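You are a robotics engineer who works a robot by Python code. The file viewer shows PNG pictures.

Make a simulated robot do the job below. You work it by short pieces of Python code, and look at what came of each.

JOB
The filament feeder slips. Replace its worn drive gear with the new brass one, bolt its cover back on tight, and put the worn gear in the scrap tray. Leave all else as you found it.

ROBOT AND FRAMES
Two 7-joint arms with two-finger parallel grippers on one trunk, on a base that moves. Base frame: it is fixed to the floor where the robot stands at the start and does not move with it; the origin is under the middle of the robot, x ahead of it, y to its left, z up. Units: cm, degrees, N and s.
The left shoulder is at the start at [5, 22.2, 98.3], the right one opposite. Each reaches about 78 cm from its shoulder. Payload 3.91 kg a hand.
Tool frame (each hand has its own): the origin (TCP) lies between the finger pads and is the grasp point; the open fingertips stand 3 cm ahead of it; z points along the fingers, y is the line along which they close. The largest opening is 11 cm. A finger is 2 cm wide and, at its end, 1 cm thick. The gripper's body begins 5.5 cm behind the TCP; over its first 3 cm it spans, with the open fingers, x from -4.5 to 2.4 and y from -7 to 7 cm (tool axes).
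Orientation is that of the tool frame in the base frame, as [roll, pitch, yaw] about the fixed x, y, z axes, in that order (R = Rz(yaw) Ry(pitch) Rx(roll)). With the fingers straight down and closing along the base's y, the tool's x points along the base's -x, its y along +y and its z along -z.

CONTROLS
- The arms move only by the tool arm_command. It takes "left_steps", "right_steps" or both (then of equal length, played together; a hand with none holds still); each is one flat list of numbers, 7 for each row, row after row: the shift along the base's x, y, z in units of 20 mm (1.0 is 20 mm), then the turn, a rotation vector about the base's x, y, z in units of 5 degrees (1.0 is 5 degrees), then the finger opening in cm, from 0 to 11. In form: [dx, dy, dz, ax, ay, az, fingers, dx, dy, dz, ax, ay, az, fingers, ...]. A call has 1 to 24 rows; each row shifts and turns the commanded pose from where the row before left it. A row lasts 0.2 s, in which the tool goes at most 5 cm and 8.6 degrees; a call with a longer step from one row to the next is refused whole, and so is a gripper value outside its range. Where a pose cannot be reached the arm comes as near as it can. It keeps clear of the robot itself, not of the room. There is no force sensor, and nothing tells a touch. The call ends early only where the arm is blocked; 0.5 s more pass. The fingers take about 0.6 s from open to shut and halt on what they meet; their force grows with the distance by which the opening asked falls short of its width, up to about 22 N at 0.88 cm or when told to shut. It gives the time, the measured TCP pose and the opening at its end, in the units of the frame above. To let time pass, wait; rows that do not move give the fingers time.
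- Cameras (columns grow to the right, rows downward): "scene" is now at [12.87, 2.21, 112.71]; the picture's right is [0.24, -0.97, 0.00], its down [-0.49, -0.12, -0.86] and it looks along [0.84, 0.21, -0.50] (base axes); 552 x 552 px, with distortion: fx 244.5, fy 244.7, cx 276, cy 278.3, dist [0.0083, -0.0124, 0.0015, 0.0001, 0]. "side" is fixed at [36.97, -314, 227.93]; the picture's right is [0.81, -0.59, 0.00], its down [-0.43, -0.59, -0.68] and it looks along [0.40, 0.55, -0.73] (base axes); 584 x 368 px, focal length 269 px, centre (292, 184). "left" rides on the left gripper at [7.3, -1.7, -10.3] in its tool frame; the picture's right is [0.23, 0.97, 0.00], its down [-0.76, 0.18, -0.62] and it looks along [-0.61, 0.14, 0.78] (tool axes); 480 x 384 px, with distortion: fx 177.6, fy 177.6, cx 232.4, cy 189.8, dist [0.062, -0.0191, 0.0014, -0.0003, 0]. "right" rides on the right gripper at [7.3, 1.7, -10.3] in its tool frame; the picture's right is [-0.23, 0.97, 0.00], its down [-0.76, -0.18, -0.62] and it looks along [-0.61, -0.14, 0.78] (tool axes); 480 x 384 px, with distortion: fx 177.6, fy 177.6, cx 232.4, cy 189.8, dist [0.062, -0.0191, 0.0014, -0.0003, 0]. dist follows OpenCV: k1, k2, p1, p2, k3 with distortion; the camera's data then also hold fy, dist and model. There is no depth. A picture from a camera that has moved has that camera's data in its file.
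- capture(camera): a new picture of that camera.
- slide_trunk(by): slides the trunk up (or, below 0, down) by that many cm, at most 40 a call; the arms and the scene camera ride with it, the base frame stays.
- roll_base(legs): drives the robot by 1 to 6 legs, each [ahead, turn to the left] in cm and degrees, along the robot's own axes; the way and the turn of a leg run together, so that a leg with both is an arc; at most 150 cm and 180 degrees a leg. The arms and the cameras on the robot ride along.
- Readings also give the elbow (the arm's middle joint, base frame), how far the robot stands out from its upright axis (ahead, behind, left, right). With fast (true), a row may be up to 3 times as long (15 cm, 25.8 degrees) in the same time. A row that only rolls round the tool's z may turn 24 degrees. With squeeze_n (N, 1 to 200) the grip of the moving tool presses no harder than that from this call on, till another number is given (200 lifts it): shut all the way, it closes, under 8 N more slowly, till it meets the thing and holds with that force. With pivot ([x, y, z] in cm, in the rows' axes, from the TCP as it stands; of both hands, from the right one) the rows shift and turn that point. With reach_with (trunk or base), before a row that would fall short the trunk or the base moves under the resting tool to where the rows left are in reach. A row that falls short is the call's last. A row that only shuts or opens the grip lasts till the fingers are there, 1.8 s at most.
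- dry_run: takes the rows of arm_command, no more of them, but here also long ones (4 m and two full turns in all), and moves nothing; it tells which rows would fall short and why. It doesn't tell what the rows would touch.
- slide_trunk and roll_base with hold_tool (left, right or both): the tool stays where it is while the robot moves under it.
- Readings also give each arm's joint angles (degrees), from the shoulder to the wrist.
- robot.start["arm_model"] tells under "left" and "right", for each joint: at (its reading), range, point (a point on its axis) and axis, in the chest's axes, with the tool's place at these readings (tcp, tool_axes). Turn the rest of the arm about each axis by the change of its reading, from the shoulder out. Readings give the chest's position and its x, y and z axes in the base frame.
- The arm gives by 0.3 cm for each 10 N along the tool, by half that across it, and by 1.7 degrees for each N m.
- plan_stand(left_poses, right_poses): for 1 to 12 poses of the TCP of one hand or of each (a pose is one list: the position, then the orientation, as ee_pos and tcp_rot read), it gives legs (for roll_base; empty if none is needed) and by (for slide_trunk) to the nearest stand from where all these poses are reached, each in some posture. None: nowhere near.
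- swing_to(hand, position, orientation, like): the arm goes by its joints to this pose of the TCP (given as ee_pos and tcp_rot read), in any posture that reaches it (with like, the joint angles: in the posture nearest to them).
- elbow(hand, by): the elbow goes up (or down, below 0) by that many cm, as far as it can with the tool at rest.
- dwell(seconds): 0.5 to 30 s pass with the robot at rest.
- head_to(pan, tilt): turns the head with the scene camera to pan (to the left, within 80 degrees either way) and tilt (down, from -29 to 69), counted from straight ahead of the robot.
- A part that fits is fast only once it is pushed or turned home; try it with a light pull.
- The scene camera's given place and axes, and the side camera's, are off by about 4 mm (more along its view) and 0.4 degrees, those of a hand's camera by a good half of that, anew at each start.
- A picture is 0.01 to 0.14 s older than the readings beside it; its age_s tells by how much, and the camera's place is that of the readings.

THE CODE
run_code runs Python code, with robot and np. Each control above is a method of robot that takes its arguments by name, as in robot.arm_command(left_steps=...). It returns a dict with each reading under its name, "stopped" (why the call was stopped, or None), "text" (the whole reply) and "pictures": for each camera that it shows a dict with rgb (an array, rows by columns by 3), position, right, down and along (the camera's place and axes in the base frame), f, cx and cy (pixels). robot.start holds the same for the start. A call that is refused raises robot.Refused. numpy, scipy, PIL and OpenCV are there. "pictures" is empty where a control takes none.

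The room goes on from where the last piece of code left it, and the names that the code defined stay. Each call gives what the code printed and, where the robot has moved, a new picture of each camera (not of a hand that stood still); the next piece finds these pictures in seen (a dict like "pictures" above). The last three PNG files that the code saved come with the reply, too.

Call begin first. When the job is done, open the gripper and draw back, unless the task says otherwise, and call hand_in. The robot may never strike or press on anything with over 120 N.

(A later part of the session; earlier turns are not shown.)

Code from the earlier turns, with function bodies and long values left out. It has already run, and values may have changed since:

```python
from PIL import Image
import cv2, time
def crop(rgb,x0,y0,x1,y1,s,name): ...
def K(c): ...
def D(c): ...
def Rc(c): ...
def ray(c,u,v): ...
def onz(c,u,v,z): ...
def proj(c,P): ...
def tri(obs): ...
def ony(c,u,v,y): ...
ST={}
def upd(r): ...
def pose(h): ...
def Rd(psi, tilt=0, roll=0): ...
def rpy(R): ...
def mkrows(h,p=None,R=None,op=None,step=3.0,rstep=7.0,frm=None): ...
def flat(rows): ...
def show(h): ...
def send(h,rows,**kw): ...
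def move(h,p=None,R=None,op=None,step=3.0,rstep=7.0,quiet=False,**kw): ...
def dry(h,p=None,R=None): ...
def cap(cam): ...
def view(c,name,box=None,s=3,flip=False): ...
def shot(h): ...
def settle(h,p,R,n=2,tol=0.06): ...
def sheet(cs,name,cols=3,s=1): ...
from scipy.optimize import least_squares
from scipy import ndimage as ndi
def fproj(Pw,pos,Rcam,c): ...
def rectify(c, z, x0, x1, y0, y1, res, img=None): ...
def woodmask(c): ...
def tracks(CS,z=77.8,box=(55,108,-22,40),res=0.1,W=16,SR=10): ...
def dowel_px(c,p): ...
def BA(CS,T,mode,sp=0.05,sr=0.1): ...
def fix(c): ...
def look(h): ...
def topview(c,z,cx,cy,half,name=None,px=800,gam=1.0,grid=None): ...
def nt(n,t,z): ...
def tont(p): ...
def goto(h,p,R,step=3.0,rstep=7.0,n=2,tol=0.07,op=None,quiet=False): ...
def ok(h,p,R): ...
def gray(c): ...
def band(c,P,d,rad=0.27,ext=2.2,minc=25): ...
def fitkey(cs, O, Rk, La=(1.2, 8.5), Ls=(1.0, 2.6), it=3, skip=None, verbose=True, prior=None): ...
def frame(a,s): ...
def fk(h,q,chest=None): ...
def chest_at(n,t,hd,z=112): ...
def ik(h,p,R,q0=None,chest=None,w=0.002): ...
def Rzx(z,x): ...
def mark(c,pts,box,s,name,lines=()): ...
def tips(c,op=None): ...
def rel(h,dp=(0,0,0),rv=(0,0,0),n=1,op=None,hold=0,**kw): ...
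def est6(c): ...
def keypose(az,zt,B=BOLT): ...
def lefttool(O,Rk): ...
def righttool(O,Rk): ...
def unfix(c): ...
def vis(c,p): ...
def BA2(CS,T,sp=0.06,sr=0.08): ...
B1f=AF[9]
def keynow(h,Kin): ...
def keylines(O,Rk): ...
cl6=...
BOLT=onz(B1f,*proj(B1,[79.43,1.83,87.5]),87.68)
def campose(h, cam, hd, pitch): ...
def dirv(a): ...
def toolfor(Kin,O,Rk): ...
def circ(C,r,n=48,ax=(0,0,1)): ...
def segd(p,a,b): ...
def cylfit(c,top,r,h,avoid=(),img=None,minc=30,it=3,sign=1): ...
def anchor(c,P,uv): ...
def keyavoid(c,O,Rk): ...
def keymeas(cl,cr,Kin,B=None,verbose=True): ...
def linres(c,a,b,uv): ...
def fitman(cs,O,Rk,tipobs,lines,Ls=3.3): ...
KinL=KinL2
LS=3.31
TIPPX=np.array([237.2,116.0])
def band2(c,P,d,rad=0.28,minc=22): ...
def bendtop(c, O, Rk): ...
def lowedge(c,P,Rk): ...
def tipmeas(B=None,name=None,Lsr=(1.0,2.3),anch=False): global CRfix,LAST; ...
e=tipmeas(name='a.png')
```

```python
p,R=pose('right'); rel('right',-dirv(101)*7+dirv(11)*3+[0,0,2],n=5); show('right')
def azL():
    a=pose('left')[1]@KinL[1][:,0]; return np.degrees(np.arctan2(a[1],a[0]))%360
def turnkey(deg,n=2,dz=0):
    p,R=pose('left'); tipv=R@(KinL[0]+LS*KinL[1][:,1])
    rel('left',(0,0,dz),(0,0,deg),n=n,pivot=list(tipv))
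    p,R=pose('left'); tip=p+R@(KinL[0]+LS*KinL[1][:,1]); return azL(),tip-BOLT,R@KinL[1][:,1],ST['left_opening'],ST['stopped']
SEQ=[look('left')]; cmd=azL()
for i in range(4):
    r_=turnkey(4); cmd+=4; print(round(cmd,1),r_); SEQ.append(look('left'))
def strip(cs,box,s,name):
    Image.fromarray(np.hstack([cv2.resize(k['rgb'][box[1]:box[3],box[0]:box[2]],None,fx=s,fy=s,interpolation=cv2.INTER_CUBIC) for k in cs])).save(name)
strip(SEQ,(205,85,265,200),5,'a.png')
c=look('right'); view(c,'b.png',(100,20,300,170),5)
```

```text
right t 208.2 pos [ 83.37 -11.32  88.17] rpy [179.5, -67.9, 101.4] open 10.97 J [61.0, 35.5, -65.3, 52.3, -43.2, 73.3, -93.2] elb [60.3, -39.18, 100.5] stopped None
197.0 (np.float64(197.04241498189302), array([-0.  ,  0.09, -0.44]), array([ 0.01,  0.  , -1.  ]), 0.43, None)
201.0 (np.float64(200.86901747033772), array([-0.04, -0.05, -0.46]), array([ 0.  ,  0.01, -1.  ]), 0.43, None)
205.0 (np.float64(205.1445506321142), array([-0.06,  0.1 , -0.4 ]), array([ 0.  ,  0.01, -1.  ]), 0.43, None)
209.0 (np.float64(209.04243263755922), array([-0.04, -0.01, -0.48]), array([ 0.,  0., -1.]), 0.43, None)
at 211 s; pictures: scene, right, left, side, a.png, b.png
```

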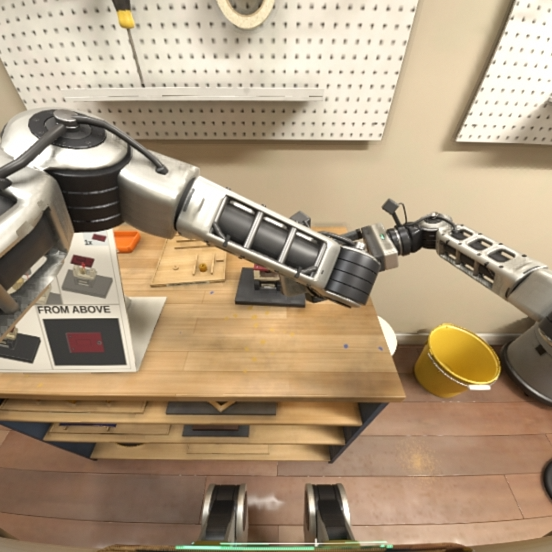

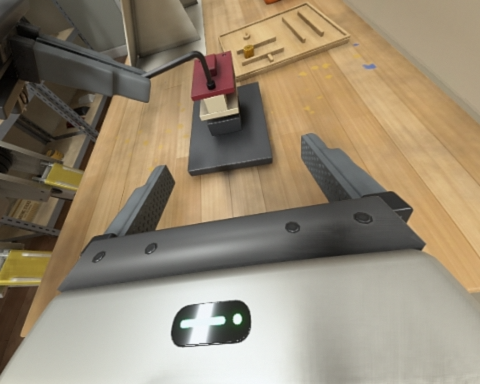

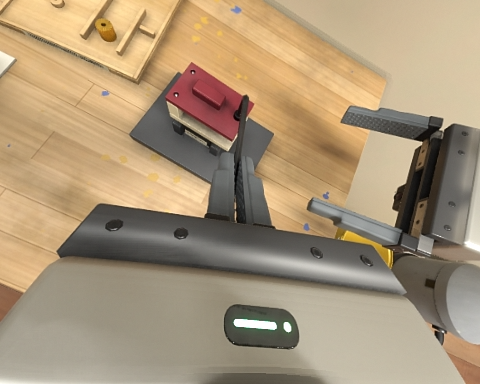

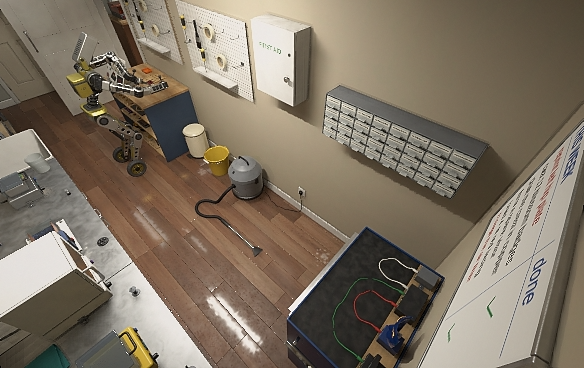

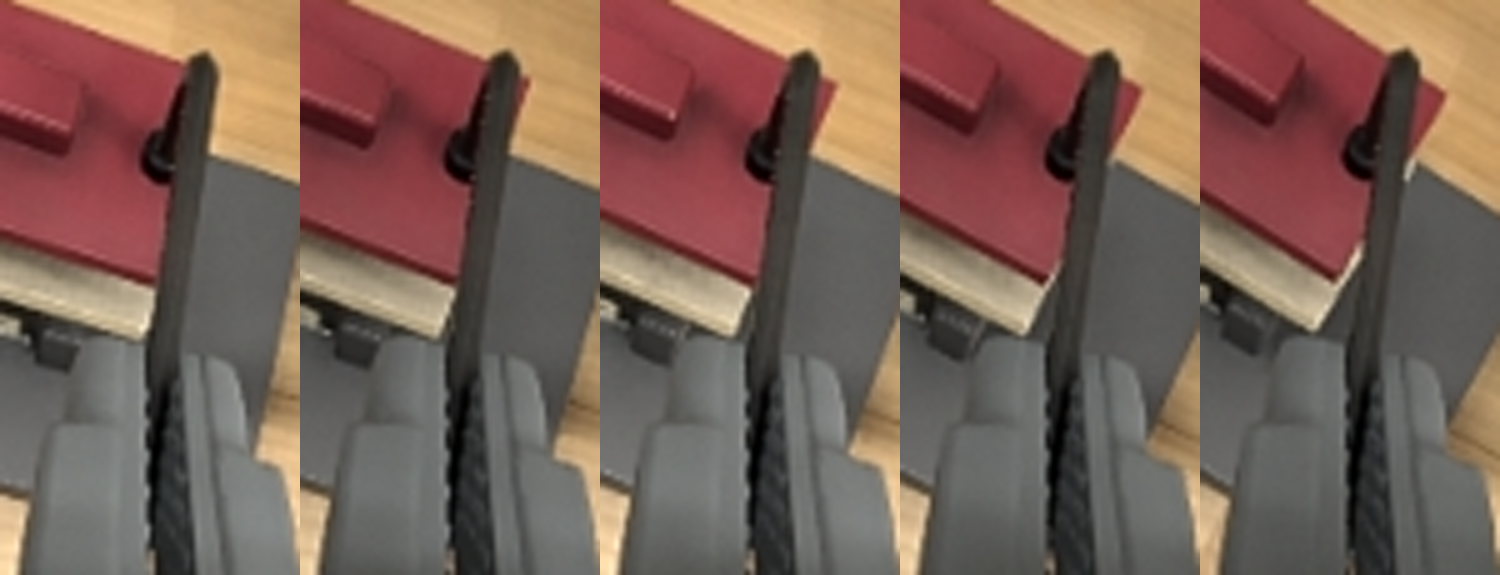

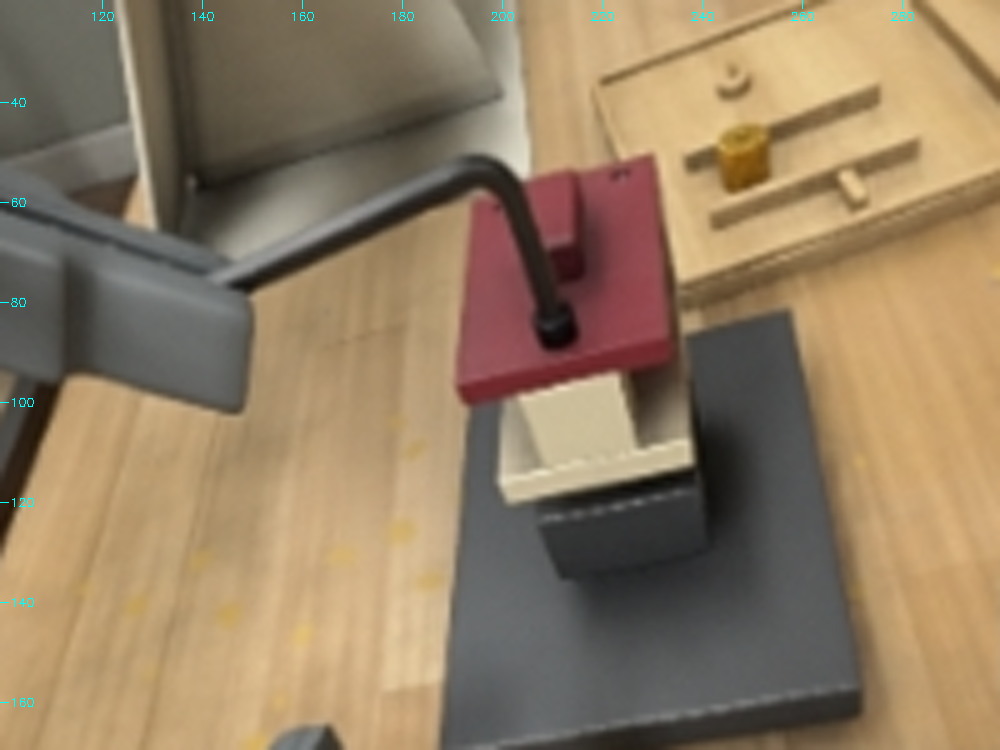

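```python
rel('right',-dirv(101)*3+dirv(11)*2+[0,0,1],n=3); show('right')
SEQ=[]
for i in range(6):
    r_=turnkey(4); cmd+=4; print(round(cmd,1),r_); SEQ.append(look('left'))
    if r_[-1]: break
show('left')
strip(SEQ,(205,85,265,200),4,'a.png')
c=look('right'); view(c,'b.png',(100,20,300,170),5)
```

```text
right t 211.9 pos [ 85.96 -14.01  89.22] rpy [179.5, -67.8, 101.5] open 10.97 J [65.2, 31.8, -64.8, 38.4, -43.1, 82.1, -97.2] elb [61.58, -37.04, 102.11] stopped None
213.0 (np.float64(213.11581719085964), array([ 0.01, -0.02, -0.4 ]), array([ 0.01,  0.  , -1.  ]), 0.43, None)
217.0 (np.float64(217.34240086586922), array([ 0.05, -0.05, -0.39]), array([ 0.01,  0.01, -1.  ]), 0.43, None)
221.0 (np.float64(220.94243268171834), array([-0.04, -0.07, -0.43]), array([-0., -0., -1.]), 0.43, None)
225.0 (np.float64(225.12008916044857), array([ 0.06, -0.12, -0.49]), array([-0.01,  0.  , -1.  ]), 0.43, None)
229.0 (np.float64(229.0668525292713), array([ 0.14, -0.05, -0.5 ]), array([ 0.01,  0.01, -1.  ]), 0.43, None)
233.0 (np.float64(233.09137160239413), array([ 0.05,  0.  , -0.63]), array([ 0.,  0., -1.]), 0.43, None)
left t 216.7 pos [74.35 -4.83 91.52] rpy [178.0, -49.3, 54.4] open 0.43 J [93.5, -19.9, -111.4, 66.8, 62.5, -100.4, -51.2] elb [55.25, 9.49, 113.21] stopped None
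at 217 s; pictures: scene, right, left, side, a.png, b.png
```

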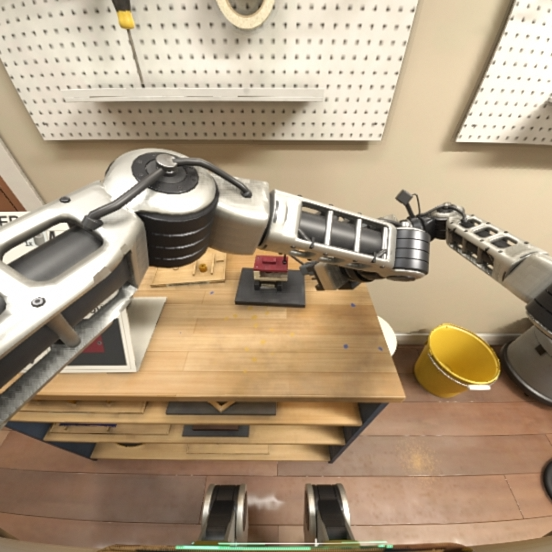

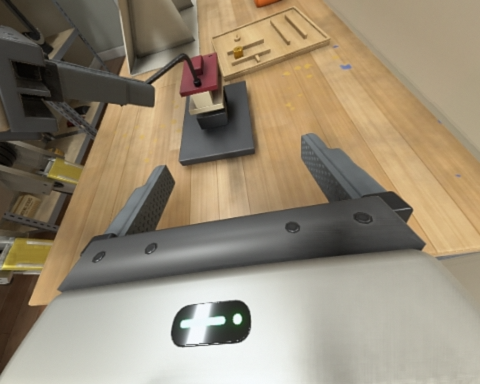

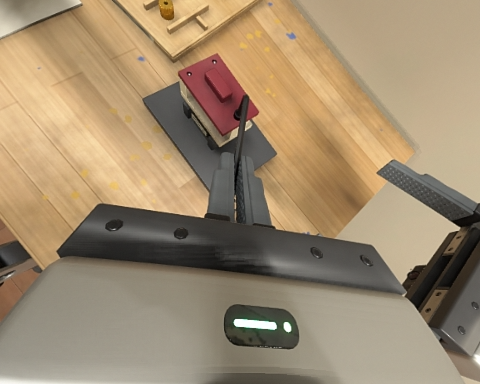

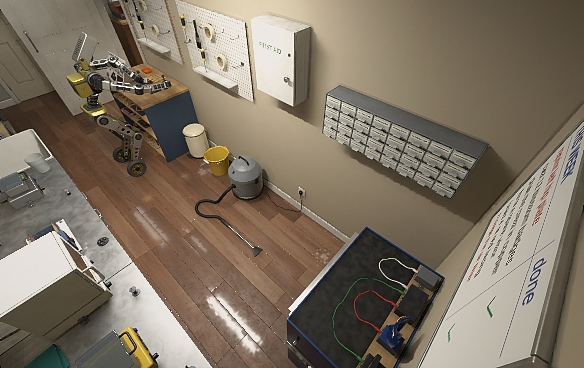

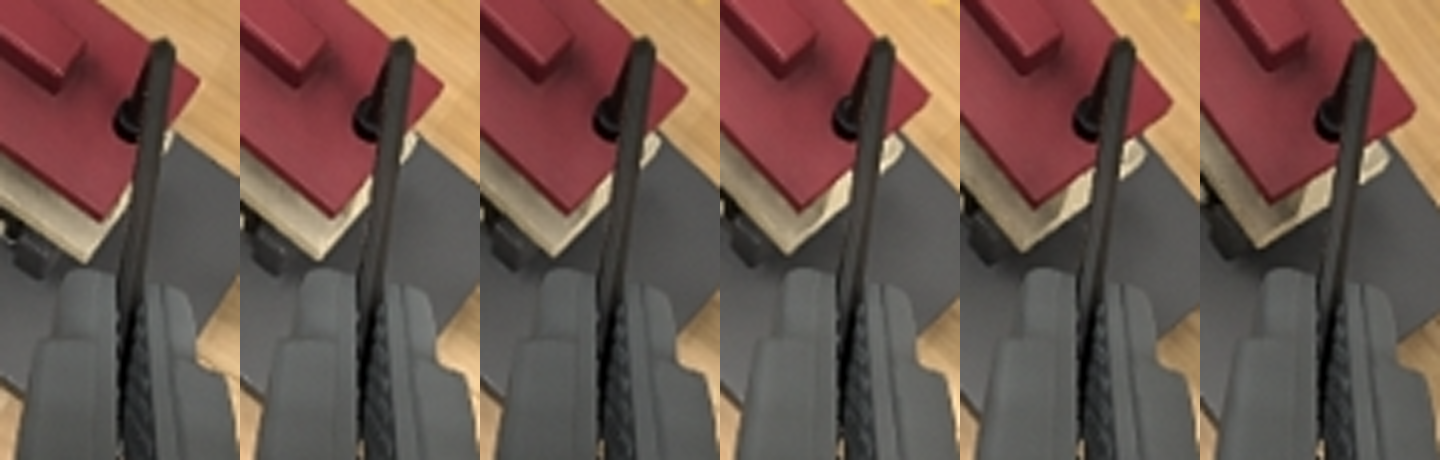

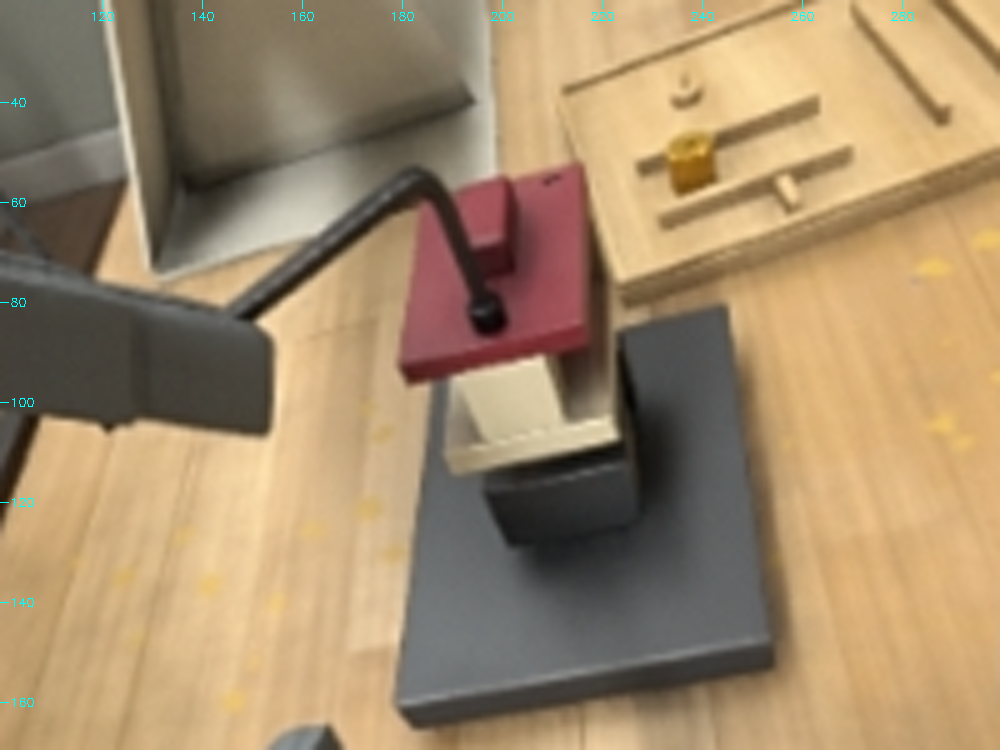

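```python
print(turnkey(-3))
rel('left',(0,0,1.6),n=6); c1=look('left')
rel('left',(0,0,4),n=3)
pl,Rl=toolfor(KinL,*keypose(175,96,nt(72,1,0))); print(tont(pl))
if ok('left',pl,Rl): goto('left',pl,Rl,n=0)
c2=look('left'); strip([cl6,c1,c2],(205,85,265,200),7,'a.png')
```

```text
(np.float64(230.19349157597708), array([-0.03, -0.01, -0.44]), array([-0.,  0., -1.]), 0.43, None)
[ 64.02   3.41 100.4 ]
left t 222.1 pos [ 62.03  16.16 100.74] rpy [177.8, -48.9, -4.0] open 0.43 J [118.8, 61.6, -118.1, 143.6, 47.0, -59.1, -99.6] elb [34.47, 43.13, 118.76] stopped None
   nt [ 64.01   3.47 100.74] elbow nt [ 42.38  35.39 118.76] err [-0.03  0.05  0.34]
at 222 s; pictures: scene, left, side, a.png
```

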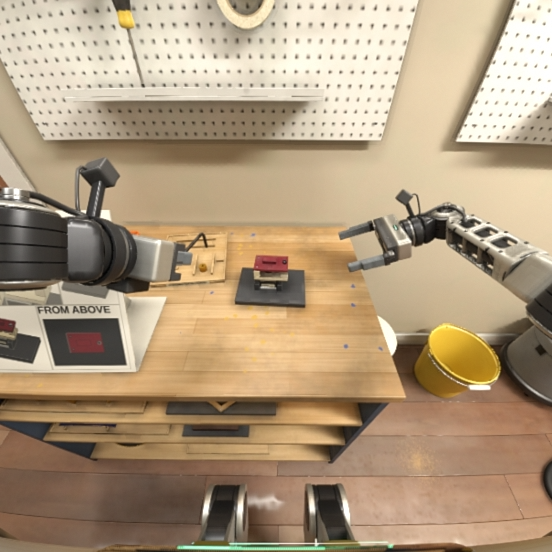

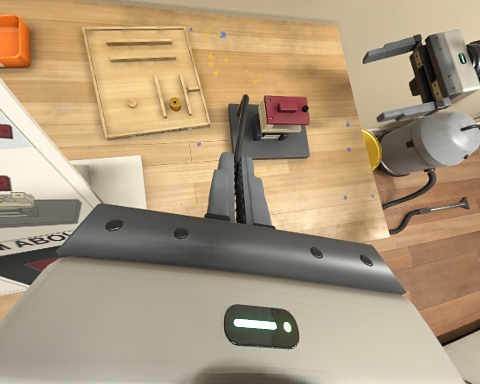

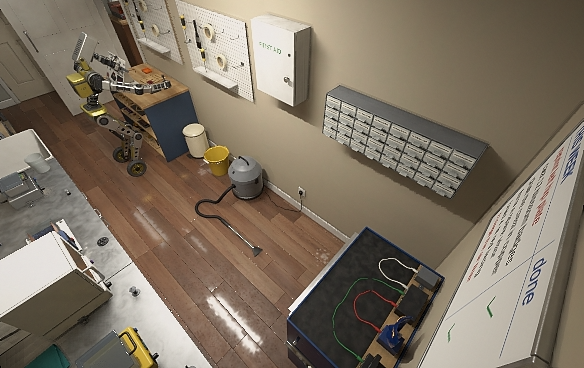

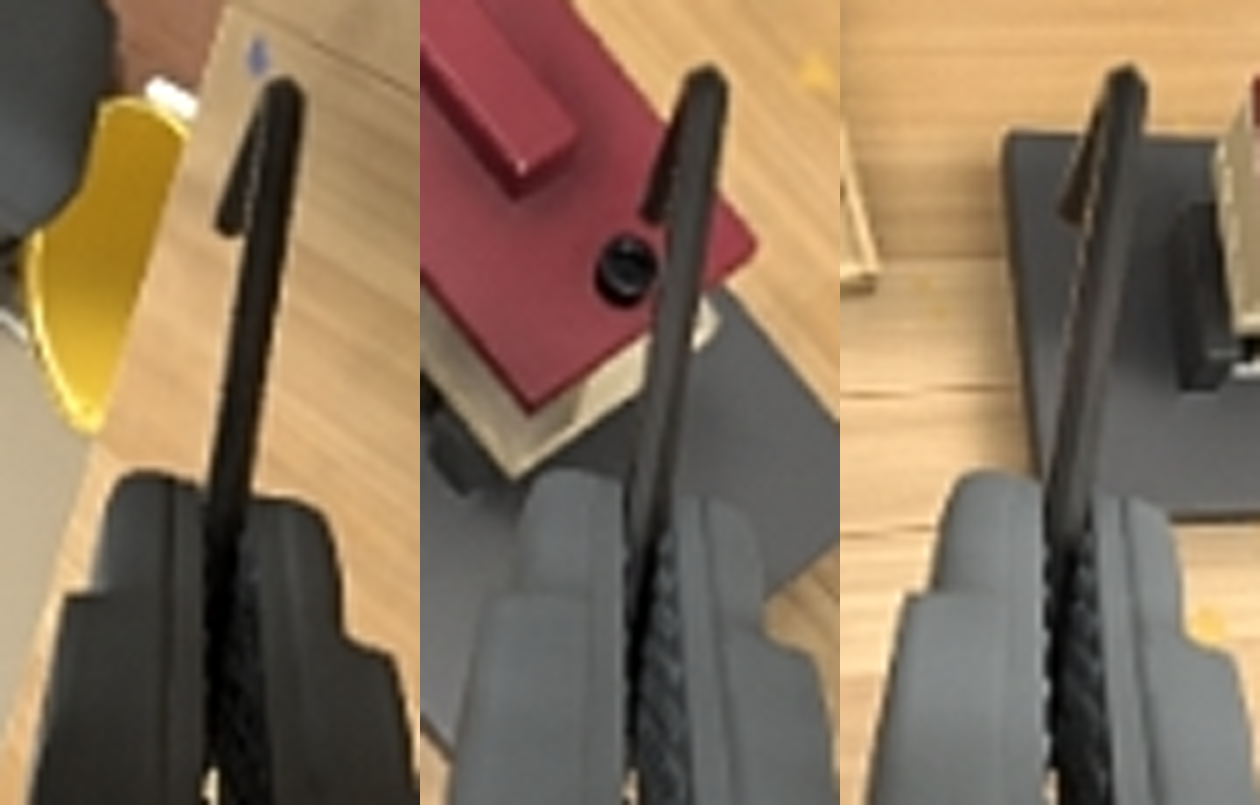

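```python
def hexang(c,B,name=None):
    best=None
    im,uv=rectify(c,B[2]-0.05,B[0]-1,B[0]+1,B[1]-1,B[1]+1,0.01); f=im.astype(float)
    red=(f[...,0]-f[...,2])/(f[...,0]+f[...,2]+20); m=red<0.12; lab,_=ndi.label(m); m=ndi.binary_fill_holes(lab==lab[100,100]) 
    g=f.mean(2); a0,b0=ndi.center_of_mass(m) if m.sum()<11000 else (100,100)
    th=np.radians(np.arange(0,360,3)); out=[]
    for da in np.arange(-8,9,1.):
      for db in np.arange(-8,9,1.):
        rr=np.arange(24,34); v=ndi.map_coordinates(g,[a0+da-np.outer(rr,np.cos(th)),b0+db-np.outer(rr,np.sin(th))],order=1)
        out.append((v[3:8].mean(),da,db))
    _,da,db=min(out); rr=np.arange(22,29); v=ndi.map_coordinates(g,[a0+da-np.outer(rr,np.cos(th)),b0+db-np.outer(rr,np.sin(th))],order=1).mean(0)
    z=(v*np.exp(6j*th)).mean(); ang=np.degrees(np.angle(z))/6%60
    ctr=np.array([B[0]+1-(a0+da)*.01,B[1]+1-(b0+db)*.01])
    if name: topview(c,B[2]-0.05,ctr[0],ctr[1],0.8,name,px=640,gam=0.55)
    return ang,abs(z),ctr
print(hexang(B1f,BOLT))
def overbolt(z=85.7):
    goto('right',[72.4,1.7,95],Rd(-165),n=0,op=11)
    goto('right',[72.4,1.7,z],Rd(-165),n=0,step=2); upd(robot.dwell(seconds=0.5)); return look('right')
goto('right',nt(74,-27,97),Rd(-110,-25),n=0)
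B2=overbolt(); print(hexang(B2,BOLT,'a.png'))
```

```text
(np.float64(11.944562666789196), np.float64(2.213867329484139), array([79.37,  1.82]))
right t 224.2 pos [ 77.9  -11.38  97.26] rpy [-179.8, -25.0, 70.0] open 10.97 J [92.5, 47.0, -89.9, 98.2, -84.6, 66.8, -7.6] elb [60.38, -43.55, 113.39] stopped None
   nt [ 74.07 -26.68  97.26] elbow nt [ 50.49 -54.71 113.39] err [0.   0.32 0.26]
right t 226.4 pos [72.39  1.48 94.71] rpy [179.7, 0.1, 15.1] open 10.97 J [96.0, 11.6, -96.1, 78.6, -83.2, 86.7, 63.2] elb [64.67, -26.51, 115.33] stopped None
   nt [ 71.23 -12.98  94.71] elbow nt [ 58.09 -38.87 115.33] err [-0.01 -0.22 -0.29]
right t 227.7 pos [72.43  1.79 85.94] rpy [-179.7, 0.2, 15.3] open 10.97 J [87.2, 10.4, -100.9, 76.1, -89.7, 78.1, 62.6] elb [64.92, -25.58, 110.69] stopped None
   nt [ 71.33 -12.69  85.94] elbow nt [ 58.52 -38.01 110.69] err [0.03 0.09 0.24]
(np.float64(44.91542371433815), np.float64(2.4515751874819935), array([79.34,  1.89]))
at 228 s; pictures: scene, right, side, a.png
```

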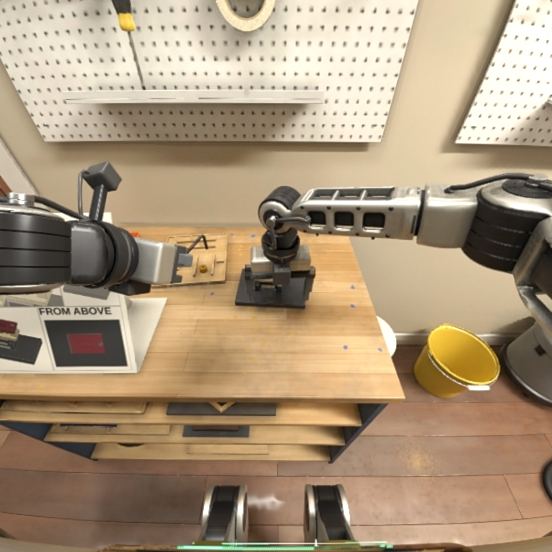

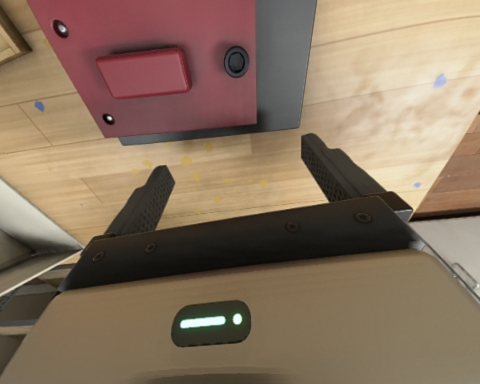

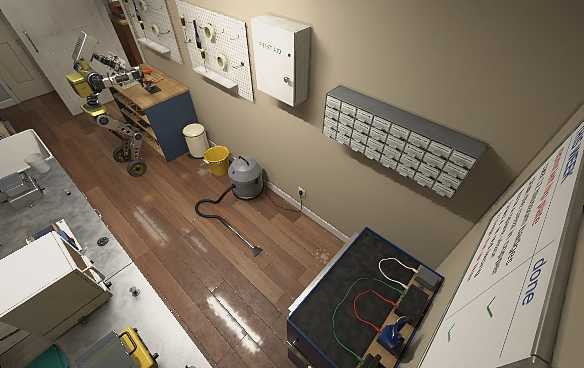

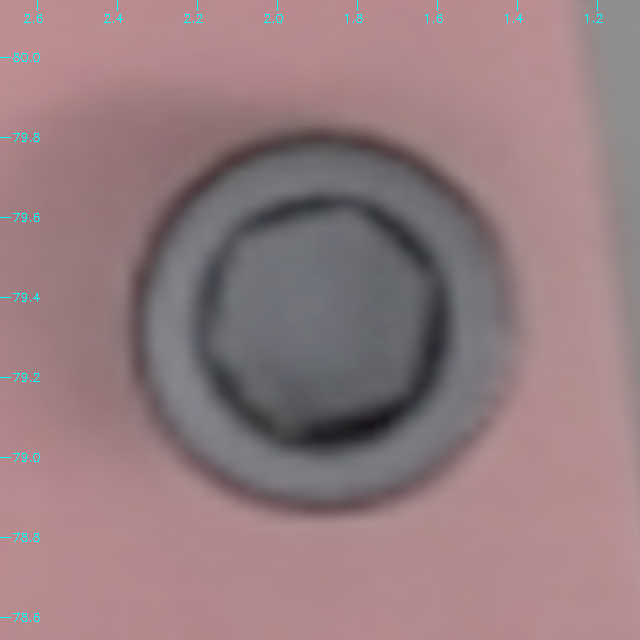

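```python
goto('right',[72.4,1.7,93],Rd(-165),n=0,step=2)
goto('right',[BOLT[0],BOLT[1],92.2],Rd(-82),n=1,op=2.0)
def boltin(c,B=None):
    B=BOLT if B is None else B
    f=cylfit(c,B,0.5,0.6); p=onz(c,*f[0],B[2]); return p,c['tR'].T@(p-c['tp']),f[1:]
H1=look('right'); print(boltin(H1))
def spin(h,deg,dz=0,st=8.,**kw):
    n=int(np.ceil(abs(deg)/st)); return rel(h,(0,0,dz),(0,0,deg),n=n,**kw)
spin('right',-180); show('right'); H2=look('right'); print(boltin(H2))
print(tri([(c,*cylfit(c,BOLT,.5,.6)[0]) for c in(H1,H2)]))
pc,Rcm=campose('left',BOLT-dirv(-15)*24+[0,0,6.5],-15,20); print(tont(pc),tont(pc+Rcm@KinL[0]),tont(pc+Rcm@(KinL[0]+3.3*KinL[1][:,1])))
q,e=ik('left',pc,Rcm); print(q,e,[tont(v) for v in fk('left',q)[2][[3,5]]]); print(ok('left',pc,Rcm))
strip([H1,H2],(190,100,280,200),7,'a.png')
```

```text
right t 229.5 pos [72.3   1.67 92.79] rpy [179.8, -0.1, 14.8] open 10.97 J [94.0, 11.5, -97.9, 78.9, -84.9, 83.9, 64.1] elb [64.74, -26.16, 114.73] stopped None
   nt [ 71.18 -12.78  92.79] elbow nt [ 58.22 -38.54 114.73] err [-0.1  -0.03 -0.21]
right t 232.8 pos [79.16  1.9  92.2 ] rpy [-179.8, -0.1, 97.9] open 1.97 J [91.2, 5.1, -95.1, 55.7, -85.9, 86.5, -35.5] elb [64.59, -22.72, 112.93] stopped None
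   nt [ 77.95 -13.92  92.2 ] elbow nt [ 58.76 -35.14 112.93] err [-0.2   0.08  0.  ]
(array([79.23,  1.88, 87.78]), array([-0.03,  0.08,  4.42]), (55, np.float64(-0.85), np.float64(0.5)))
right t 237.8 pos [79.32  1.86 92.14] rpy [179.8, -0.1, -82.2] open 1.97 J [92.4, 4.8, -97.8, 55.6, -83.5, 85.2, 144.6] elb [64.32, -22.54, 113.15] stopped None
(array([79.34,  1.84, 87.78]), array([ 0.01, -0.03,  4.36]), (54, np.float64(-0.4), np.float64(0.17)))
(array([79.28,  1.86, 87.75]), [[0.6, 0.0], [0.6, -0.0]])
[62.19 -8.15 83.66] [ 69.51 -11.79  85.61] [ 70.6  -12.25  82.52]
[  71.94   33.07 -126.11  126.06  -27.75  -73.91  -69.53] 0.002451943632176177 [array([ 52.44,  24.79, 103.21]), array([46.21, -0.18, 90.15])]
left hand would fall short: row 1 (row 1: joint 4 at its end (1 is at the shoulder); short by 5.8 cm and 7.0 degrees; another posture of the arm reaches the last pose; with reach_with the robot looks for a place from which the rows are in reach)
False
at 238 s; pictures: scene, right, side, a.png
```

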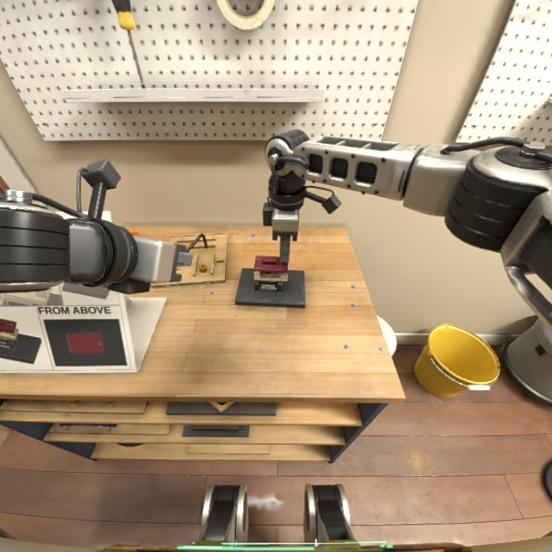

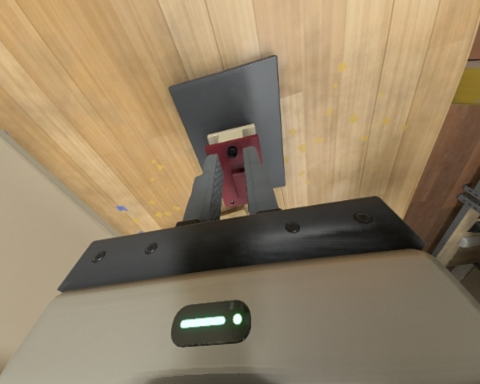

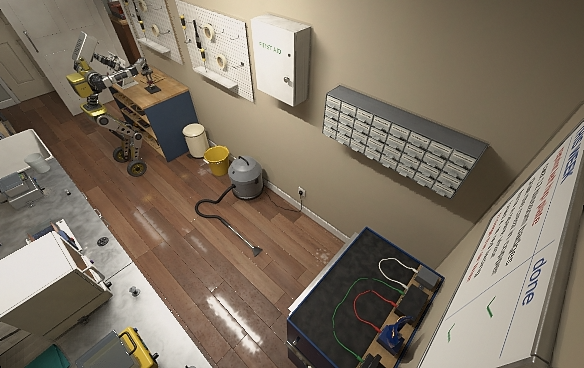

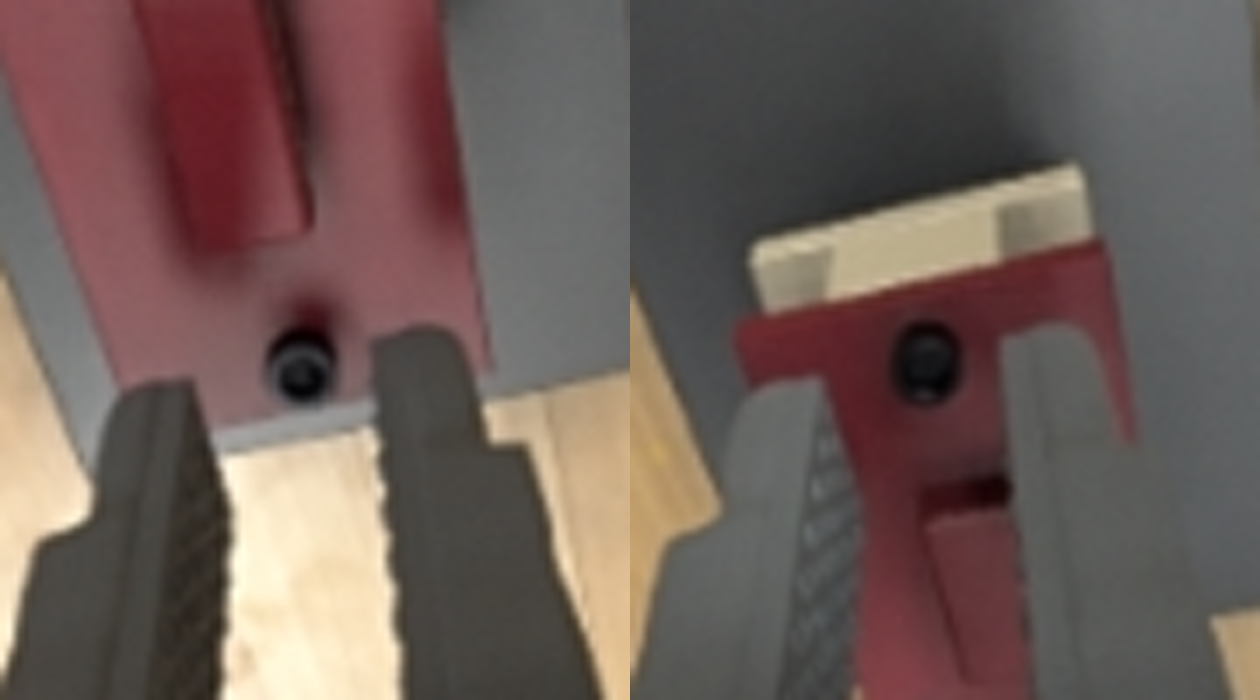

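```python
BOLT=np.array([79.31,1.86,87.76])
pc,Rcm=campose('left',BOLT-dirv(-15)*23+[0,0,8],-15,20); print(tont(pc),tont(pc+Rcm@KinL[0]),tont(pc+Rcm@(KinL[0]+3.3*KinL[1][:,1])))
p1=nt(65,-4,95); R1=Rd(168,-55)
if ok('left',p1,R1): 
    goto('left',p1,R1,n=0)
    if ok('left',pc,Rcm): goto('left',pc,Rcm,n=0,step=2)
c=look('left'); u,v=proj(c,BOLT); view(c,'a.png',(u-60,v-50,u+60,v+70),8)
```

```text
[63.04 -8.54 85.14] [ 70.37 -12.19  87.09] [ 71.45 -12.65  84.  ]
left t 239.1 pos [64.28  9.05 94.9 ] rpy [179.8, -55.1, -12.0] open 0.43 J [100.1, 44.5, -117.6, 139.0, 19.3, -63.6, -84.6] elb [43.61, 38.99, 115.31] stopped None
   nt [64.79 -3.95 94.9 ] elbow nt [ 50.51  29.51 115.31] err [-0.21  0.01 -0.1 ]
left t 240.7 pos [63.34  4.35 84.91] rpy [-179.7, -70.2, -15.4] open 0.43 J [74.3, 32.8, -125.5, 126.5, -25.5, -73.3, -69.8] elb [47.08, 34.67, 104.35] stopped None
   nt [62.94 -8.37 84.91] elbow nt [ 53.05  24.59 104.35] err [-0.14  0.15 -0.23]
at 241 s; pictures: scene, left, side, a.png
```

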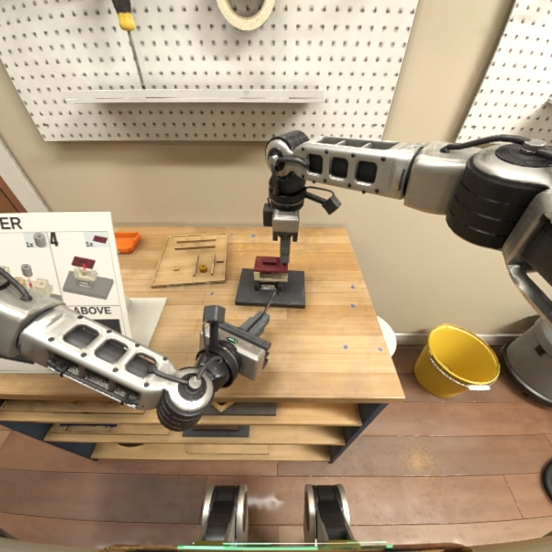

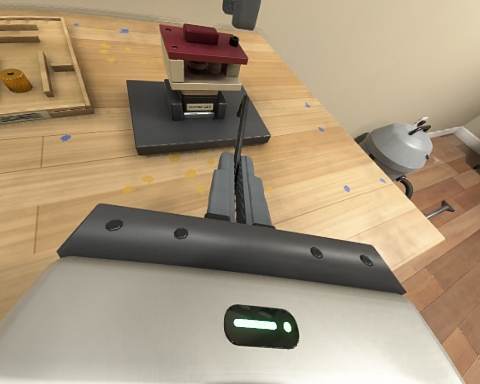

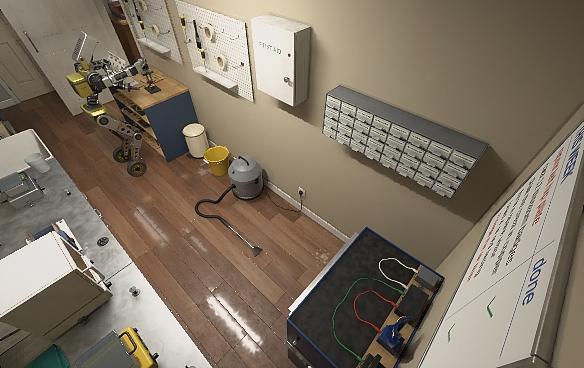

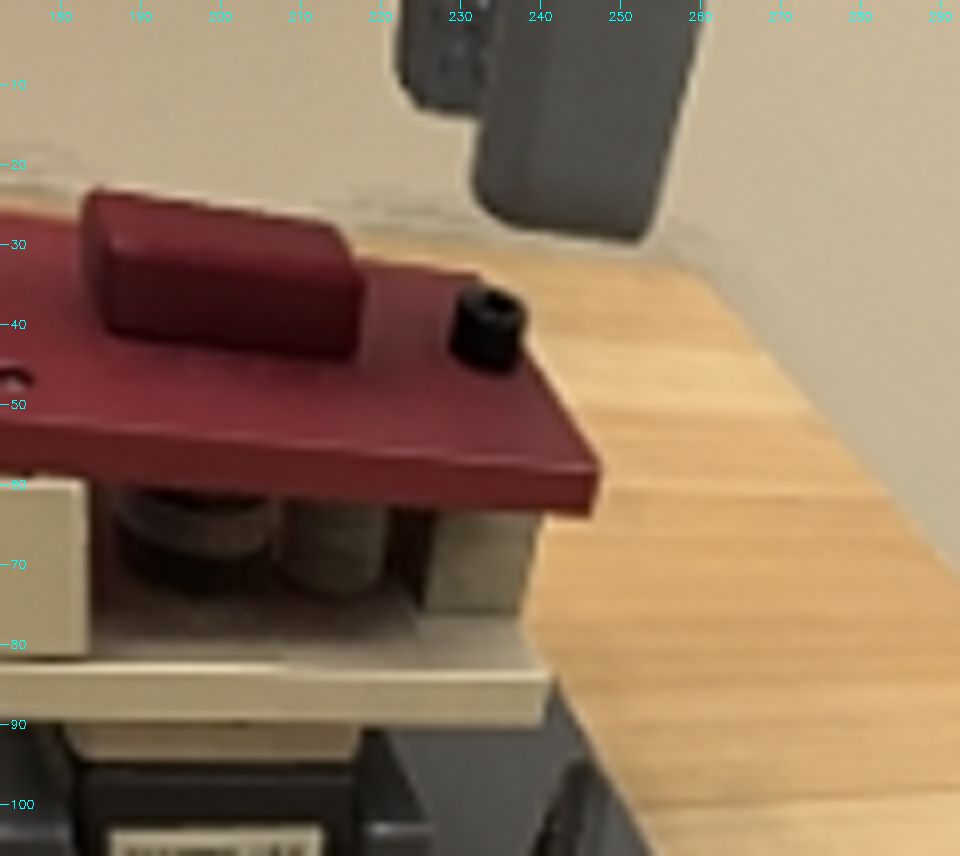

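```python
SV=[look('left')]; BPX=proj(SV[0],BOLT)
def sidebox(c): 
    return (int(BPX[0])-28,0,int(BPX[0])+28,70)
goto('right',[BOLT[0],BOLT[1],90.32],Rd(-262),step=0.6,n=1,op=1.6,tol=0.13)
SV.append(look('left')); c=look('right'); print(boltin(c))
rel('right',op=0,hold=2); show('right'); SV.append(look('left'))
strip(SV,sidebox(c),8,'a.png'); strip([c,look('right')],(190,120,280,200),7,'b.png')
```

```text
right t 241.9 pos [79.3   1.8  90.41] rpy [179.8, -0.1, -82.1] open 1.58 J [91.5, 4.8, -100.1, 55.7, -83.0, 82.6, 144.5] elb [64.32, -22.47, 113.06] stopped None
   nt [ 78.07 -14.05  90.41] elbow nt [ 58.55 -34.84 113.06] err [-0.01 -0.06  0.09]
(array([79.36,  1.92, 87.76]), array([-0.11, -0.08,  2.65]), (35, np.float64(-0.42), np.float64(0.15)))
right t 242.8 pos [79.34  1.82 90.38] rpy [-179.4, 0.1, -82.1] open 0.84 J [91.6, 5.1, -100.3, 56.6, -83.4, 82.1, 145.0] elb [64.14, -22.86, 113.05] stopped None
at 243 s; pictures: scene, right, side, a.png, b.png
```

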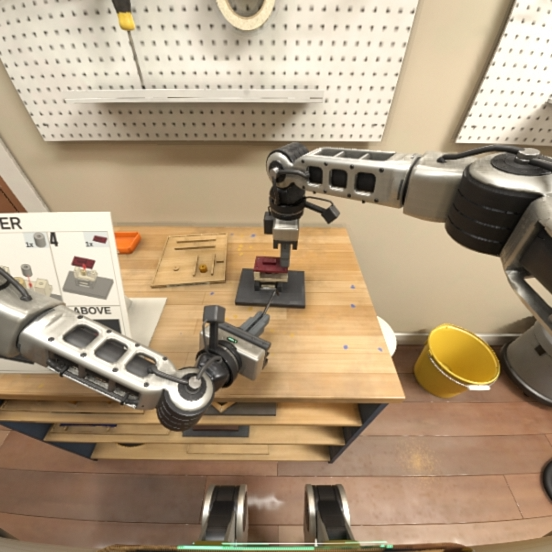

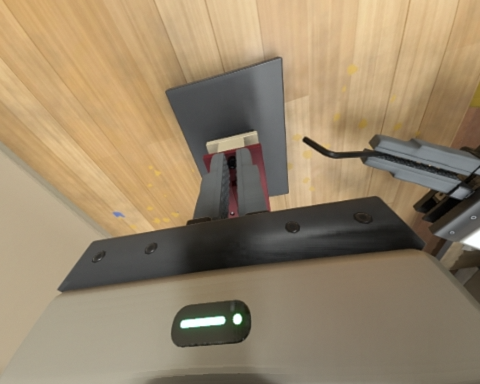

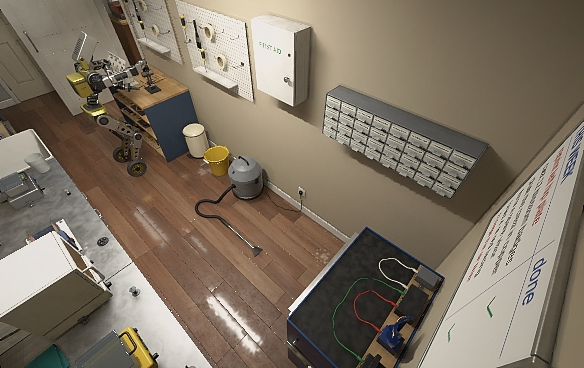

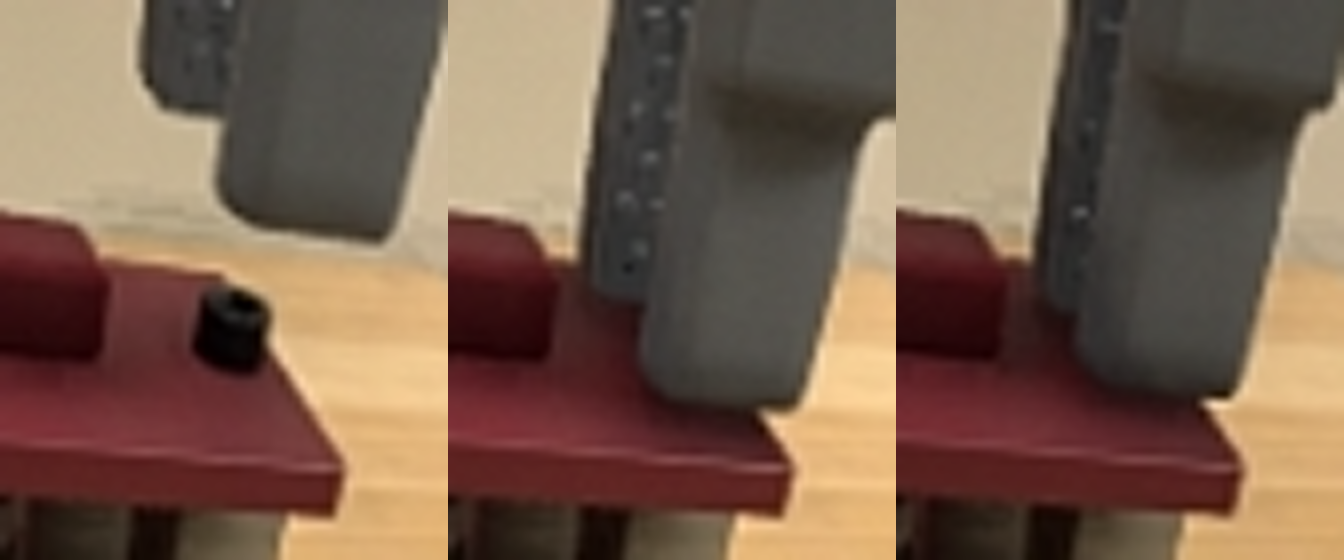

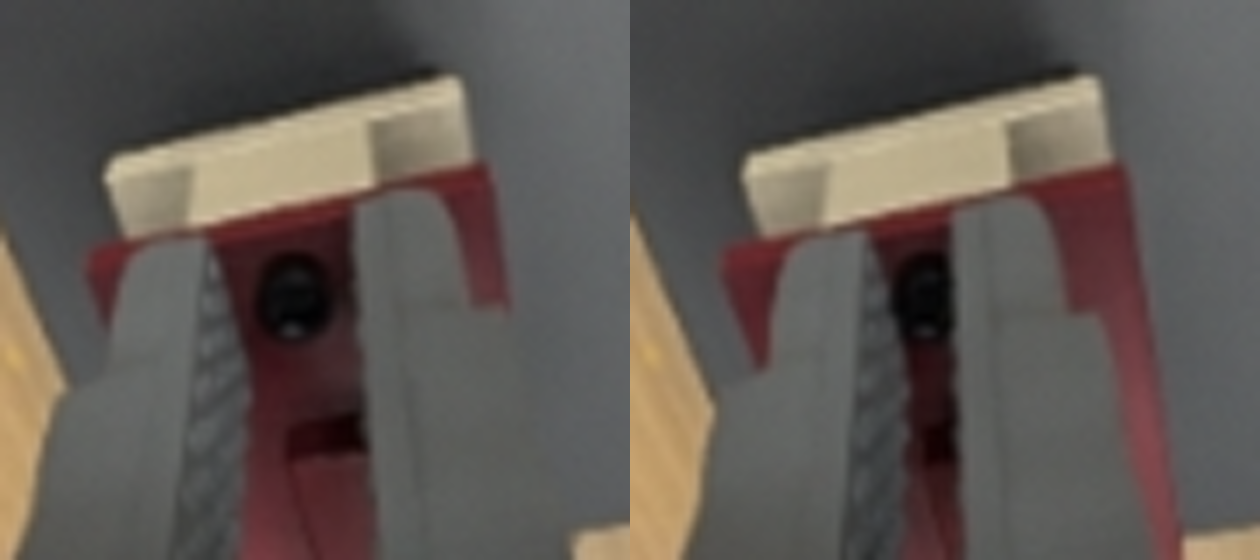

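```python
SV=[SV[0]]
for i in range(3):
    spin('right',100,dz=0.03); show('right'); SV.append(look('left'))
rel('right',op=1.4,hold=1); rel('right',(0,0,1.6),n=3); SV.append(look('left')); show('right')
strip(SV,sidebox(c),5,'a.png')
def boltz(c):
    # top edge height of the head in the side view, against the cover's near edge
    u,v=proj(c,BOLT); g=gray(c); return cylfit(c,BOLT,0.5,0.6)
print(boltz(SV[0]),boltz(SV[-1]))
strip([SV[0],SV[-1]],(int(BPX[0])-22,20,int(BPX[0])+22,70),14,'b.png')
```

```text
right t 245.8 pos [79.42  1.84 90.35] rpy [-179.7, -0.1, 18.0] open 0.83 J [90.1, 5.1, -97.4, 55.8, -85.6, 83.6, 44.4] elb [64.11, -23.0, 112.57] stopped None
right t 248.7 pos [79.32  1.87 90.5 ] rpy [-179.7, 0.1, 118.2] open 0.83 J [89.3, 4.6, -95.8, 54.9, -87.1, 85.1, -55.9] elb [64.24, -22.7, 112.01] stopped None
right t 251.6 pos [79.44  1.78 90.47] rpy [-179.5, -0.1, -141.8] open 0.83 J [88.9, 4.8, -94.8, 55.7, -88.6, 85.6, -155.4] elb [64.46, -22.39, 111.8] stopped None
right t 253.5 pos [79.17  1.76 91.99] rpy [-179.8, 0.1, -142.2] open 1.45 J [90.2, 5.3, -94.0, 56.5, -87.8, 86.8, -154.7] elb [64.43, -22.72, 112.48] stopped None
(array([234.19,  37.06]), 52, np.float64(-0.31), np.float64(0.66)) (array([234.59,  36.21]), 52, np.float64(-0.18), np.float64(0.47))
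at 254 s; pictures: scene, right, side, a.png, b.png
```

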